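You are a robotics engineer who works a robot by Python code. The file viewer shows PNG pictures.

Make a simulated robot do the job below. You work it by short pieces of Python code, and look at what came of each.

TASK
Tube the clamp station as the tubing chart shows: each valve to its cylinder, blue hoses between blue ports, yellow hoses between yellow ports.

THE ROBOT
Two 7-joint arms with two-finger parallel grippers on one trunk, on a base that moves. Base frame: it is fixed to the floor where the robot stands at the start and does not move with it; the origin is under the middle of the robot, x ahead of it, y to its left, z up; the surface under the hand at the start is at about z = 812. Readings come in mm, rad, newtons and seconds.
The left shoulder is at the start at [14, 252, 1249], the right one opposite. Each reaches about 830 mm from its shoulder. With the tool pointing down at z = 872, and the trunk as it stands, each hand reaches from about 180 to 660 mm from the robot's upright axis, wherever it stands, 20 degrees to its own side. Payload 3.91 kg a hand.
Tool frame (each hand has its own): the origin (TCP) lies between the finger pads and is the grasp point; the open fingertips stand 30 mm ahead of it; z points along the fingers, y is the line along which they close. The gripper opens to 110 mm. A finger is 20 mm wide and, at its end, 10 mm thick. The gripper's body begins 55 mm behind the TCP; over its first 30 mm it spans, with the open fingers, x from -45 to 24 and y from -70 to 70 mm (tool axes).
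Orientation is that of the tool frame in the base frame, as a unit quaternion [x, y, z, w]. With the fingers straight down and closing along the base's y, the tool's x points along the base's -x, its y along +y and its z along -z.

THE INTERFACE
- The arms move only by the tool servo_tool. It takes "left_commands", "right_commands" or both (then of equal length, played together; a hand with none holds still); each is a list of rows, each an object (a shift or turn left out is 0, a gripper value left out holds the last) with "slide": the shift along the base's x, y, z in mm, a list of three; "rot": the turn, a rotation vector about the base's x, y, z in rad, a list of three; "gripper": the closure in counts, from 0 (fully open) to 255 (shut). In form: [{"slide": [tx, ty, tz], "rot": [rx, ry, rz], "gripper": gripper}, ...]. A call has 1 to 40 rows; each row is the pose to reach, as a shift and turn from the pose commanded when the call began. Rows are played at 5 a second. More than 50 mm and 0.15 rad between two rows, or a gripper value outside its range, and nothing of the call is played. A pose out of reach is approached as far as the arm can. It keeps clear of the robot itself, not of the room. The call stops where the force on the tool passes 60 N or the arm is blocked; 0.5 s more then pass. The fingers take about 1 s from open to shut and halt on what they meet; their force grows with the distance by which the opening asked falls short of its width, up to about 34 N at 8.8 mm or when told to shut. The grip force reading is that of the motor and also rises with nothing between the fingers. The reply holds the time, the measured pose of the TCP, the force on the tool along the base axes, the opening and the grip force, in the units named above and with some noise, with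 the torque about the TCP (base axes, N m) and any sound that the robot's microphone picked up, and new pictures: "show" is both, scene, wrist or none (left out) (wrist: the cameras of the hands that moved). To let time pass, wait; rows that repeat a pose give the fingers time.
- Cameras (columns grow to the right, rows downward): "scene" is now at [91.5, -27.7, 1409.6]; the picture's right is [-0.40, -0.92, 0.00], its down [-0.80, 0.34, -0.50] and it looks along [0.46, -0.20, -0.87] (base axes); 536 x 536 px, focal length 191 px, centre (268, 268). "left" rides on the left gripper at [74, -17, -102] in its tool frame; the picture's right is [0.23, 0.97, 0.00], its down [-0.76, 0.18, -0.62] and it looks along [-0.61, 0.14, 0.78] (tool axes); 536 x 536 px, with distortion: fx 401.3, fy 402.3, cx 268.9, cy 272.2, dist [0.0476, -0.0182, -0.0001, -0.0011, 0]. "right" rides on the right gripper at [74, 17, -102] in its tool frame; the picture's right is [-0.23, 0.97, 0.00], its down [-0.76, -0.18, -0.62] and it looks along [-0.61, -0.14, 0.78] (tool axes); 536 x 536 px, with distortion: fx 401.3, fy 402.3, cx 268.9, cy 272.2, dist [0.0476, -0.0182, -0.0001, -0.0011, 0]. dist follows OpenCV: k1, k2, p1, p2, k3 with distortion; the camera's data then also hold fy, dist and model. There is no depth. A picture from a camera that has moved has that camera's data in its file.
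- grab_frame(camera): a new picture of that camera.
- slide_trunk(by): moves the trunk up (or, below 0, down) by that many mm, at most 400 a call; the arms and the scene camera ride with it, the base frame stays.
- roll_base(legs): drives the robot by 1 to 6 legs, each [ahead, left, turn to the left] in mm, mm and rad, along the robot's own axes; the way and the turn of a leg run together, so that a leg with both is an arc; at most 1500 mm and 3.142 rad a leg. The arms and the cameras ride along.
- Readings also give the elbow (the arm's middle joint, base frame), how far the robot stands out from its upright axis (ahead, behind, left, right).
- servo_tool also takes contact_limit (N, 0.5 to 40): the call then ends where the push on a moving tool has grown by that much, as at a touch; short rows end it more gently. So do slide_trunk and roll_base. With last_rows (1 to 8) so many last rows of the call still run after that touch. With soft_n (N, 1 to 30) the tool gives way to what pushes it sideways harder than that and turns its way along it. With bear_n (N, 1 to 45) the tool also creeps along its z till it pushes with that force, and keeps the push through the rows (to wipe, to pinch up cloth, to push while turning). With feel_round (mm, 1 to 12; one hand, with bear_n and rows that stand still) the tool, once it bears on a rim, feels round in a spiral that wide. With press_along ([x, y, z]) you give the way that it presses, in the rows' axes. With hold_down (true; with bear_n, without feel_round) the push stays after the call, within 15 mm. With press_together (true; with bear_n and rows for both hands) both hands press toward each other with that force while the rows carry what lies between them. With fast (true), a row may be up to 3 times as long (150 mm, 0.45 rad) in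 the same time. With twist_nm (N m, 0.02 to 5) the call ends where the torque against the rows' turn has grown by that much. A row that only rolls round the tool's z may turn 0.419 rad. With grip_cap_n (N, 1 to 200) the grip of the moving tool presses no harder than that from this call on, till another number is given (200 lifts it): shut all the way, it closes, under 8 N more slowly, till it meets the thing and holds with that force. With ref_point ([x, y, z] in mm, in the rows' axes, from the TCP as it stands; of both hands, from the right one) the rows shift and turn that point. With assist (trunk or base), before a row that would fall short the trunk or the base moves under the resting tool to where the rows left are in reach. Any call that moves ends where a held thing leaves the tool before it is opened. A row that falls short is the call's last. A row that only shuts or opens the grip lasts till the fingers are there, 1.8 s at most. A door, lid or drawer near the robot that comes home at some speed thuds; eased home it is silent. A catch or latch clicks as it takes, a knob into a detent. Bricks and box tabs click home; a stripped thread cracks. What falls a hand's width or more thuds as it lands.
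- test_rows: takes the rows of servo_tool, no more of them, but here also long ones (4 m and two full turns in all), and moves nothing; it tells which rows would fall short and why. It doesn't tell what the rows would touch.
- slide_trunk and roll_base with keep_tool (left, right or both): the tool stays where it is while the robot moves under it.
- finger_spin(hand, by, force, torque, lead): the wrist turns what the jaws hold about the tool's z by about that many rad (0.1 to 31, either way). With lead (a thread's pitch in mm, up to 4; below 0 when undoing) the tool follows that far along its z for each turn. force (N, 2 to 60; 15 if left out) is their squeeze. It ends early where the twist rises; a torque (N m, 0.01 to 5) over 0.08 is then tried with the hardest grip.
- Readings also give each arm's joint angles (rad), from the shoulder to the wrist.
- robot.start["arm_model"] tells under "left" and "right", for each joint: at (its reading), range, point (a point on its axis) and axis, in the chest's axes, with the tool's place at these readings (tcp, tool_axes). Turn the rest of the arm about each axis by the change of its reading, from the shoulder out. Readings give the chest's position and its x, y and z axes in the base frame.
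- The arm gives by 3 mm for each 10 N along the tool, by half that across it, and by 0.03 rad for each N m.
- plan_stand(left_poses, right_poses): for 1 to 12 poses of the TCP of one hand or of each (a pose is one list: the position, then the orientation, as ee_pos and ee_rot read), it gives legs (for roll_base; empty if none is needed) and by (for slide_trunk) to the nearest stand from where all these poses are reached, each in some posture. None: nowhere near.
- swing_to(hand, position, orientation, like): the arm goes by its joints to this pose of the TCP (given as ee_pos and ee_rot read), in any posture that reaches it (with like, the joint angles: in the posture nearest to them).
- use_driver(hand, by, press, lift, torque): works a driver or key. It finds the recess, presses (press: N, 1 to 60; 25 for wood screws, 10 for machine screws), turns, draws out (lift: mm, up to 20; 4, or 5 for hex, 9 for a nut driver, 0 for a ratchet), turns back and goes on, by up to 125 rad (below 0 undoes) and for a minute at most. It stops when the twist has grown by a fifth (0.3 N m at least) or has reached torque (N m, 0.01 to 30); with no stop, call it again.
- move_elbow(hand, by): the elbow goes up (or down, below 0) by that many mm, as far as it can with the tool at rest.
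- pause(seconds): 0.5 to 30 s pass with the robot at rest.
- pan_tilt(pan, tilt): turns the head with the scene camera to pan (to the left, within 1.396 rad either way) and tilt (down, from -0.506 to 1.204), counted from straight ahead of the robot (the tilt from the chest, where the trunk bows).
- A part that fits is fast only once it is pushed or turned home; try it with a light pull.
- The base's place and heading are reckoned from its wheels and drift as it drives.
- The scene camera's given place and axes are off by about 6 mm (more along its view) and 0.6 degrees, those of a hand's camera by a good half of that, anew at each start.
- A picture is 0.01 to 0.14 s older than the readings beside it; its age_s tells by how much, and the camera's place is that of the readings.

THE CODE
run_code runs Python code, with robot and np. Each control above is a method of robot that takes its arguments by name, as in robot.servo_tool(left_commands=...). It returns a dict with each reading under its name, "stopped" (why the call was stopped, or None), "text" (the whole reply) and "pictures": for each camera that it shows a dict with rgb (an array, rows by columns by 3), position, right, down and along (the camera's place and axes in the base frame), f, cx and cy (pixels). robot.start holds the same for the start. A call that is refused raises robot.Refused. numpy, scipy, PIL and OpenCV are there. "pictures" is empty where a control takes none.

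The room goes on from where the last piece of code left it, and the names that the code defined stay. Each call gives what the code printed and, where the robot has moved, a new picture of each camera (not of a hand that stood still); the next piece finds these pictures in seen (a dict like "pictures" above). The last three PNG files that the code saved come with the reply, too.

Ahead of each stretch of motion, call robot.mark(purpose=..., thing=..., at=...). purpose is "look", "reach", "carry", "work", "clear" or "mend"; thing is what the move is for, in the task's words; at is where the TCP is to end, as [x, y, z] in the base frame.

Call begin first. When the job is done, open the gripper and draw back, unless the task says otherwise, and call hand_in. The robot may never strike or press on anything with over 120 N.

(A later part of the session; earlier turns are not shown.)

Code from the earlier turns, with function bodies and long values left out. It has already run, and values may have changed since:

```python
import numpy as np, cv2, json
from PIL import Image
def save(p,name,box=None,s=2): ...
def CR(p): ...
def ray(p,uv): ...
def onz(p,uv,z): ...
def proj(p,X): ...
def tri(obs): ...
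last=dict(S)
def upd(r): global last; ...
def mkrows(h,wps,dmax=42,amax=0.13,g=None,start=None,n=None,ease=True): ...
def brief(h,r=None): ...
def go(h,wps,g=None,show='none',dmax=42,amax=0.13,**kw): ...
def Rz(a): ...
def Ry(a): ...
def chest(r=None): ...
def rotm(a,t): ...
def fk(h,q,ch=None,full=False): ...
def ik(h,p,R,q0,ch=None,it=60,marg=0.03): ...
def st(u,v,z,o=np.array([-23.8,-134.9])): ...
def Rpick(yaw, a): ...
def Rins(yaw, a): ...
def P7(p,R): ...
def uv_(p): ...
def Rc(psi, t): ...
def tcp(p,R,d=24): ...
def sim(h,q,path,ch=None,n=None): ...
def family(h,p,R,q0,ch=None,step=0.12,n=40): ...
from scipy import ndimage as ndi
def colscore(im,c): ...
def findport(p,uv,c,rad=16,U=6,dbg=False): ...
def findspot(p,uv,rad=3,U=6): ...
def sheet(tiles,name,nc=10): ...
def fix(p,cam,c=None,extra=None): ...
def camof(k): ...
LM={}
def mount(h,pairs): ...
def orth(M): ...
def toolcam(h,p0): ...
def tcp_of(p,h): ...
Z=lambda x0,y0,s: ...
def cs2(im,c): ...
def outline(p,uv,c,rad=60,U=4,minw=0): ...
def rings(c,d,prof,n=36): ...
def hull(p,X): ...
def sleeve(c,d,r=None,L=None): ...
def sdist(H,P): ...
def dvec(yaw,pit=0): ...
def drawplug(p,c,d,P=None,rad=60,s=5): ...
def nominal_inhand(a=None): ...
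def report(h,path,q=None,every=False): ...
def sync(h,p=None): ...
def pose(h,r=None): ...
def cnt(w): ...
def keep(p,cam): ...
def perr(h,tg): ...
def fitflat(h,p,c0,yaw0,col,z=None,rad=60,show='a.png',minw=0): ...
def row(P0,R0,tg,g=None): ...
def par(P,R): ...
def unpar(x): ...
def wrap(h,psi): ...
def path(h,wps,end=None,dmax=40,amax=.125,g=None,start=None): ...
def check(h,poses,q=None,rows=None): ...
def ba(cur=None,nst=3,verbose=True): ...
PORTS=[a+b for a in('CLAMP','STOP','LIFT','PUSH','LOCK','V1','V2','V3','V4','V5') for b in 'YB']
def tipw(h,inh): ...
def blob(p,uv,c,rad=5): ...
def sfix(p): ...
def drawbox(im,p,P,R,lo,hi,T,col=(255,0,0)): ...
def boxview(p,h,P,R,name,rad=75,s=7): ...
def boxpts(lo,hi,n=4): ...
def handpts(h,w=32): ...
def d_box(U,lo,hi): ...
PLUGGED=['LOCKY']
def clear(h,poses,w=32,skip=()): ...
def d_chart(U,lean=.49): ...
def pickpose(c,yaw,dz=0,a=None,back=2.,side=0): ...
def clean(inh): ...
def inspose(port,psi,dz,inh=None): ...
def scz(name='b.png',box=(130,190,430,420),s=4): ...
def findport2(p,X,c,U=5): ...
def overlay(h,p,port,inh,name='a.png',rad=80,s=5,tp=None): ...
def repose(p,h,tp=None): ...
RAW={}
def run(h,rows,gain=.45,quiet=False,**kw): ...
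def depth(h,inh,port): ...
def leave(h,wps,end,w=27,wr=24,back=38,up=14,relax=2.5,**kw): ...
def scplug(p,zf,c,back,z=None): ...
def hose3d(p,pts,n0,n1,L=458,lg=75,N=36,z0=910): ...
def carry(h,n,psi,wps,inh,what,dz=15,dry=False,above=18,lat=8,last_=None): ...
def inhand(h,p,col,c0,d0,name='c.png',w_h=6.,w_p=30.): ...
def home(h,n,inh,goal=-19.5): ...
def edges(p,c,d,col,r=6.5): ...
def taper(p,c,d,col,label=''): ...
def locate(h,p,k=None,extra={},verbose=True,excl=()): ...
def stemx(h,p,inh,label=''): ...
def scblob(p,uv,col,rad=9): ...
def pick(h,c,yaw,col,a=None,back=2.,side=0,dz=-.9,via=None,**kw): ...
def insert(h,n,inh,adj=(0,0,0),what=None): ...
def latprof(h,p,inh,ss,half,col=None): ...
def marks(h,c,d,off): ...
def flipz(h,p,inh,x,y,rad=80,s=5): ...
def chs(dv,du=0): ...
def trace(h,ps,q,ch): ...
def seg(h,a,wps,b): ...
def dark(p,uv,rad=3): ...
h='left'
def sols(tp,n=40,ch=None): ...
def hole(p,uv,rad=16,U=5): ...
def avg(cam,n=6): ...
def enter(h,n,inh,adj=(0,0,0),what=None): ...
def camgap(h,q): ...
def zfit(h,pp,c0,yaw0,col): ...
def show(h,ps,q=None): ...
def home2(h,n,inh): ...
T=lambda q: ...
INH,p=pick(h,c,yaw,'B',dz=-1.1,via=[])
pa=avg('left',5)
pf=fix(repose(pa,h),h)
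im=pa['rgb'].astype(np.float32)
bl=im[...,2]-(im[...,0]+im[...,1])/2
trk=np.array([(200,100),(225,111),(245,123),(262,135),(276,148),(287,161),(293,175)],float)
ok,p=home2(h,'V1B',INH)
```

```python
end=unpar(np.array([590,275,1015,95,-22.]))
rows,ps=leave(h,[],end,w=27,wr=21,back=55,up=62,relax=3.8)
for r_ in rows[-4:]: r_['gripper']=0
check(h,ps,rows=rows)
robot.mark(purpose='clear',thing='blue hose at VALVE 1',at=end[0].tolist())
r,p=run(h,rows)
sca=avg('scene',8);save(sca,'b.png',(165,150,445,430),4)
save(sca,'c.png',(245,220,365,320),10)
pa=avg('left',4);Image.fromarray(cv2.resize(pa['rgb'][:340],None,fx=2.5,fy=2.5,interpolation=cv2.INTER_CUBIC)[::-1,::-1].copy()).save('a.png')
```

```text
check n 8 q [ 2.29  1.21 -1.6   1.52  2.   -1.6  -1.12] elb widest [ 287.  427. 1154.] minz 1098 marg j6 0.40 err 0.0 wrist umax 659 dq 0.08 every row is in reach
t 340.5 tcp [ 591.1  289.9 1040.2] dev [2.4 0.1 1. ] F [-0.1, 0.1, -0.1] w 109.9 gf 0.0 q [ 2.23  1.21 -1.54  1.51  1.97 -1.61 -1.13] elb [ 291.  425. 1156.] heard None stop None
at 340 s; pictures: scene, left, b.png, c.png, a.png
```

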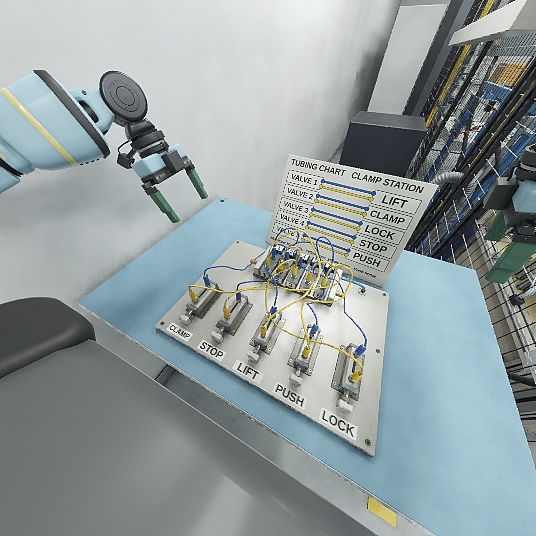

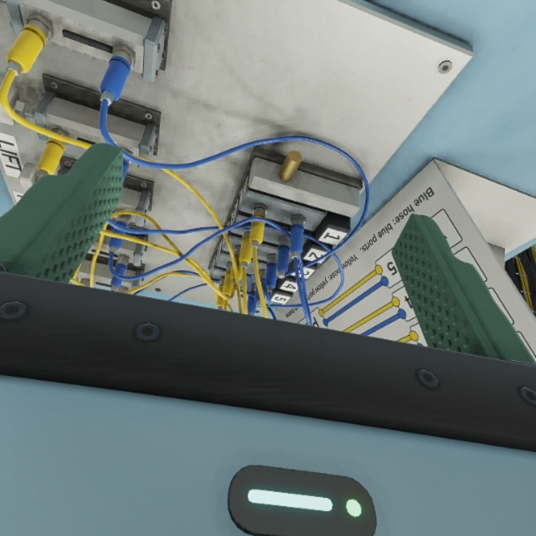

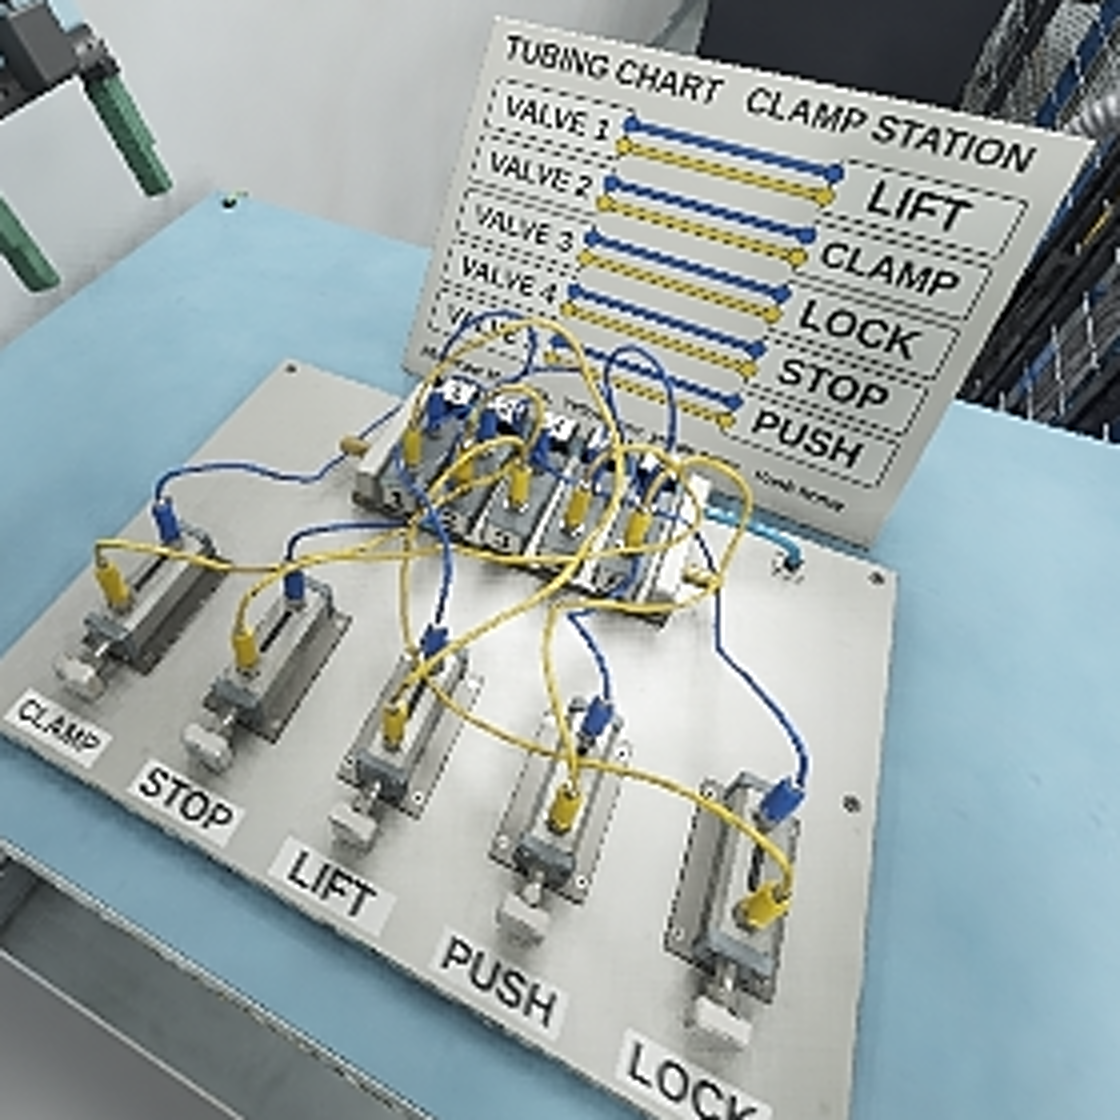

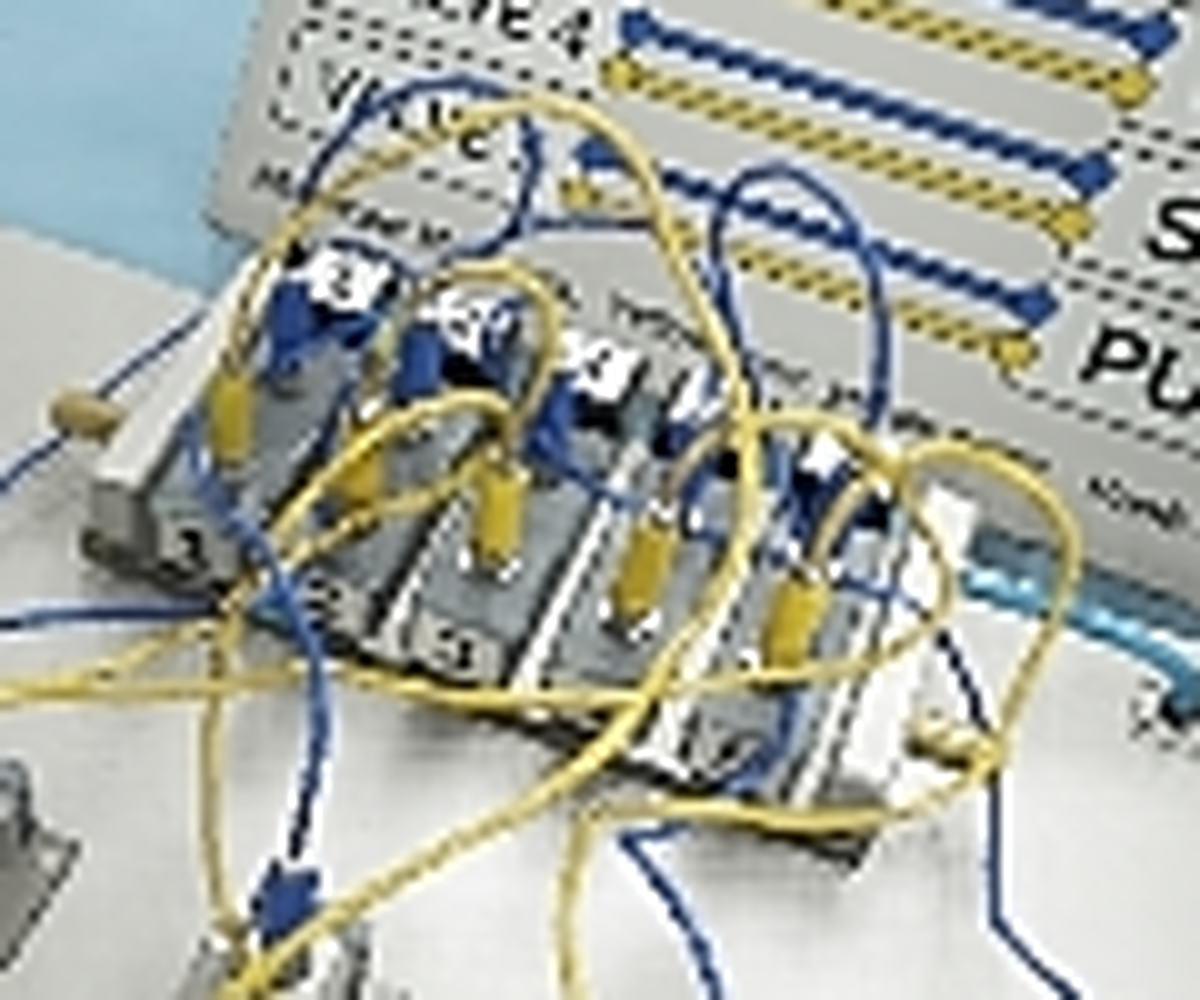

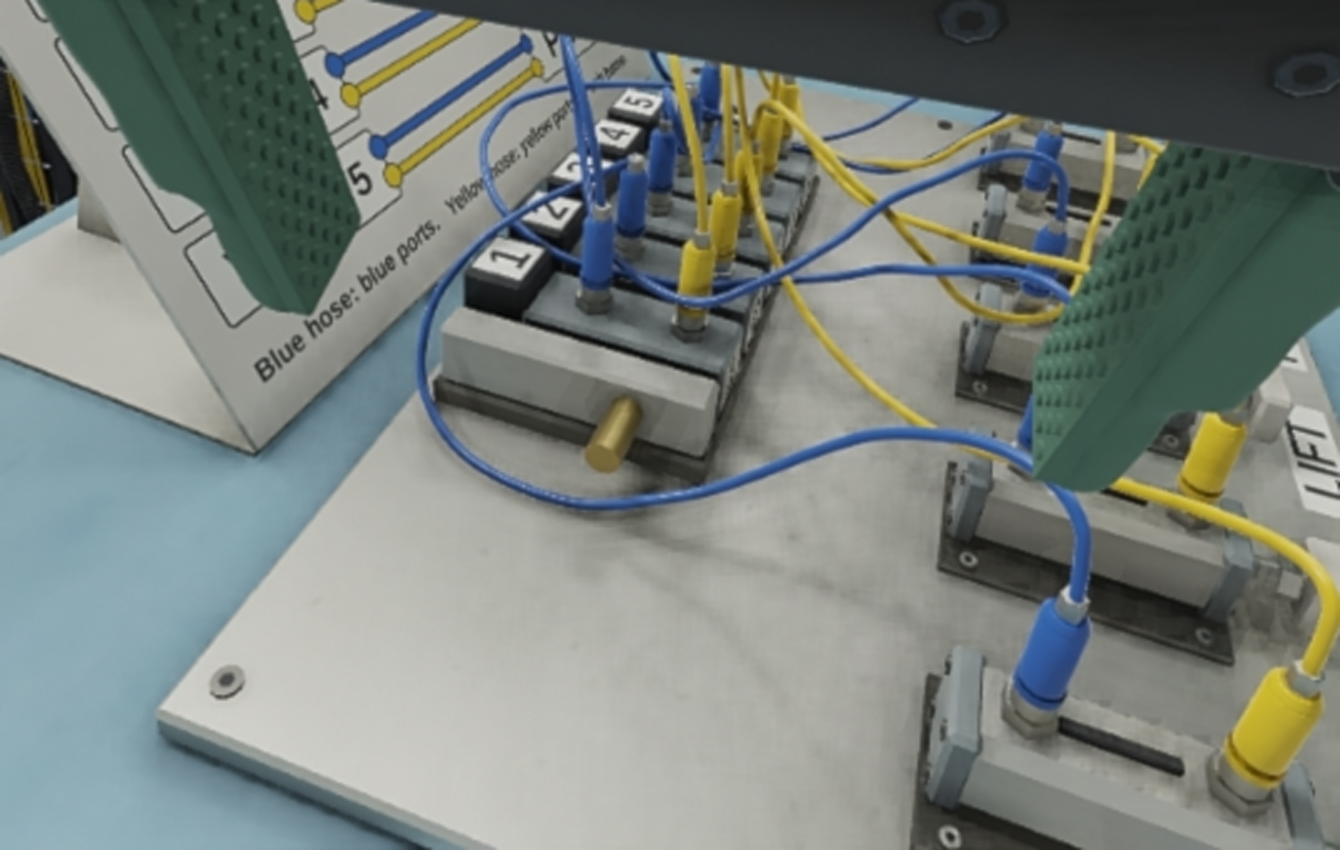

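```python
def ov(pf,img,box,s_,name,names,flip=False):
    x0,y0,x1,y1=box
    im=cv2.warpAffine(np.ascontiguousarray(img),np.array([[s_,0,(.5-x0)*s_-.5],[0,s_,(.5-y0)*s_-.5]]),((x1-x0)*s_,(y1-y0)*s_),flags=cv2.INTER_CUBIC)
    T=lambda q:np.round(((q-[x0,y0]+.5)*s_-.5)*8).astype(np.int32)
    for n in names: cv2.polylines(im,[T(hull(pf,sleeve(LM[n]+[0,0,13.8],np.array([0,0,-1.]),6.5)))],True,(255,0,0),1,cv2.LINE_AA,3)
    Image.fromarray(im[::-1,::-1].copy() if flip else im).save(name)
ov(sfix(sca),sca['rgb'],(180,235,380,395),6,'b.png',PORTS)
ov(fix(pa,h),pa['rgb'],(205,200,325,320),9,'a.png',[n for n in PORTS if n[0]=='V'],True)
print(last['left_grip_width'],last['right_grip_width'],last['left_force'],last['right_force'])
```

```text
109.9 109.5 [-0.1, 0.1, -0.1] [0.6, -0.3, -0.1]
at 340 s; pictures: b.png, a.png
```

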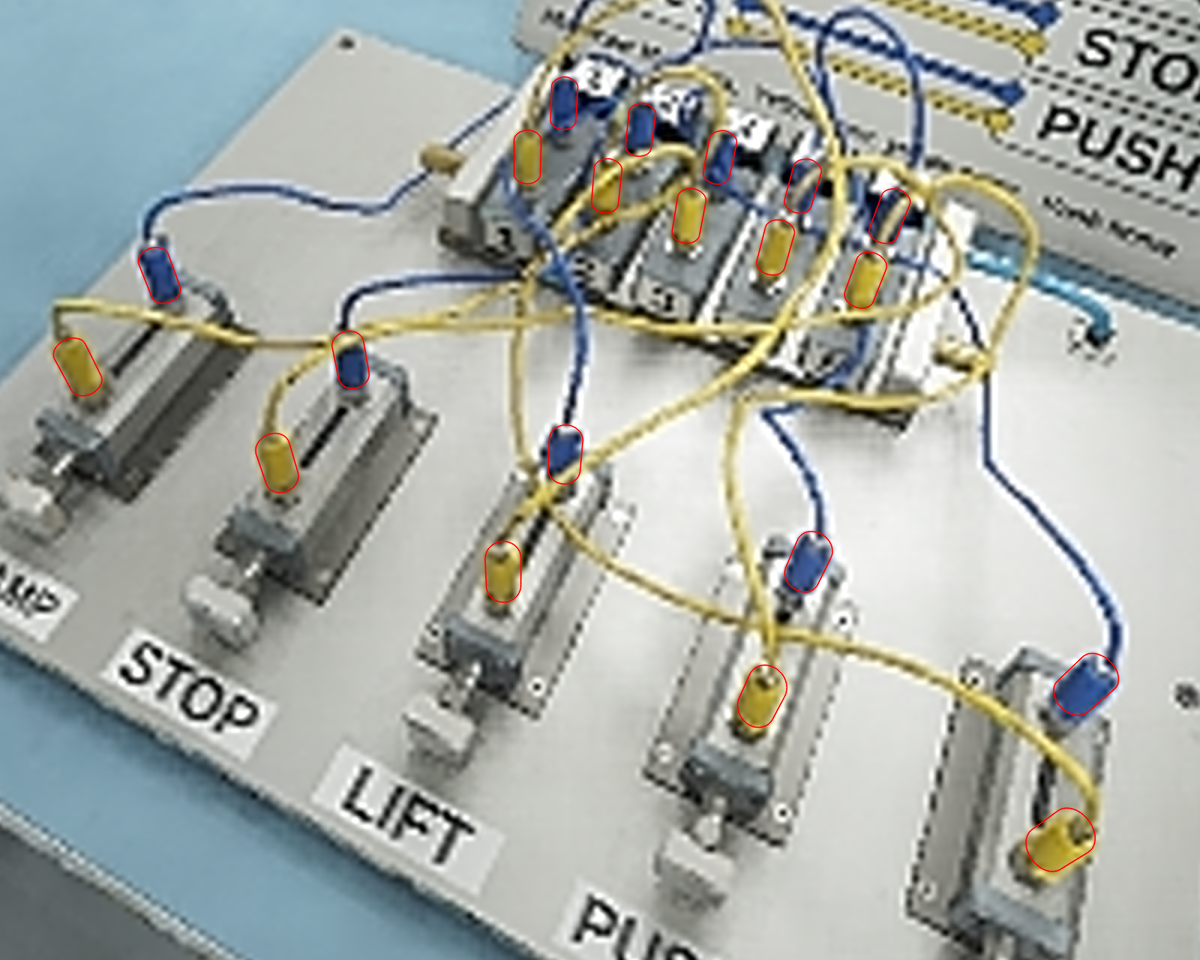

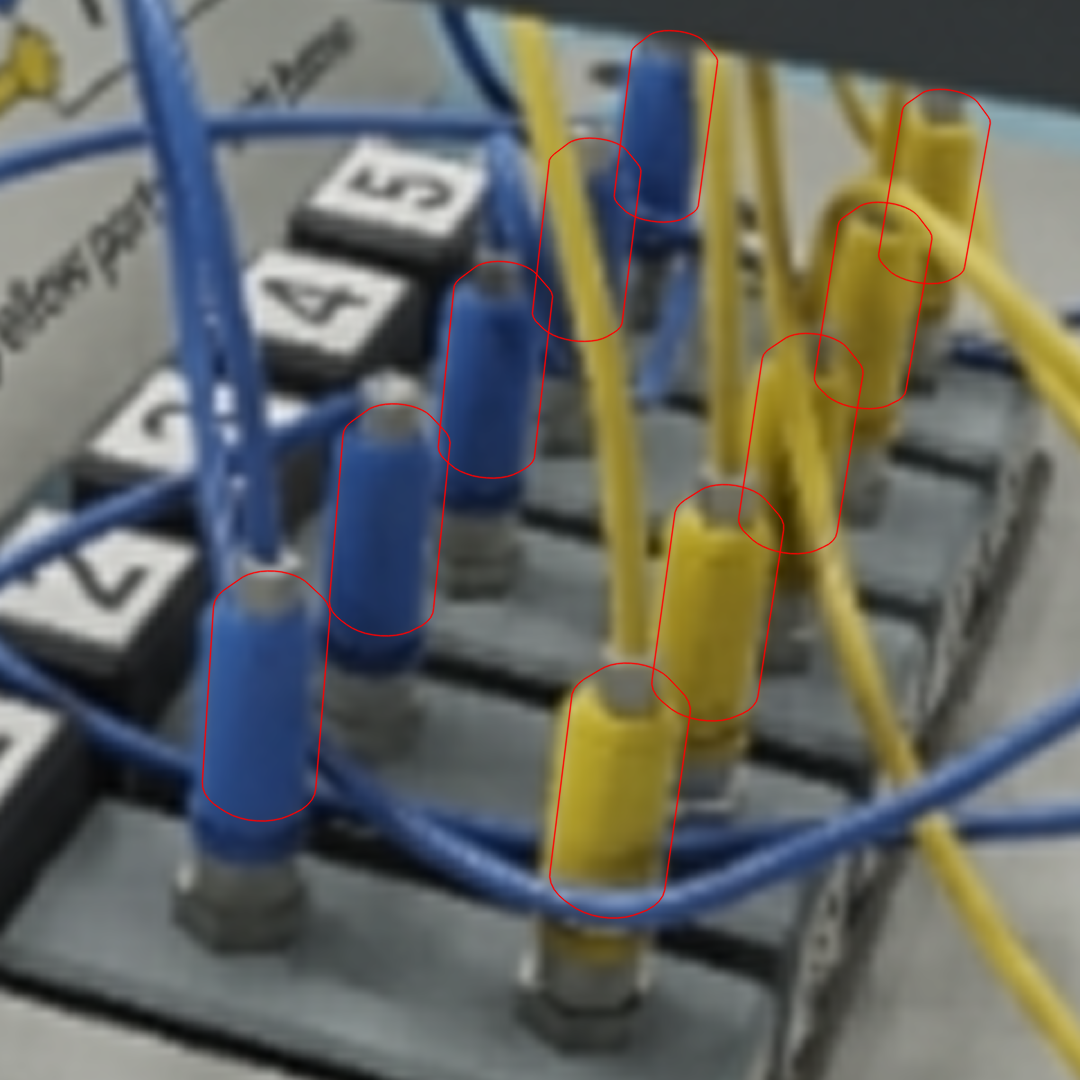

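Request:
hand_in()

```text
Handed in.
```

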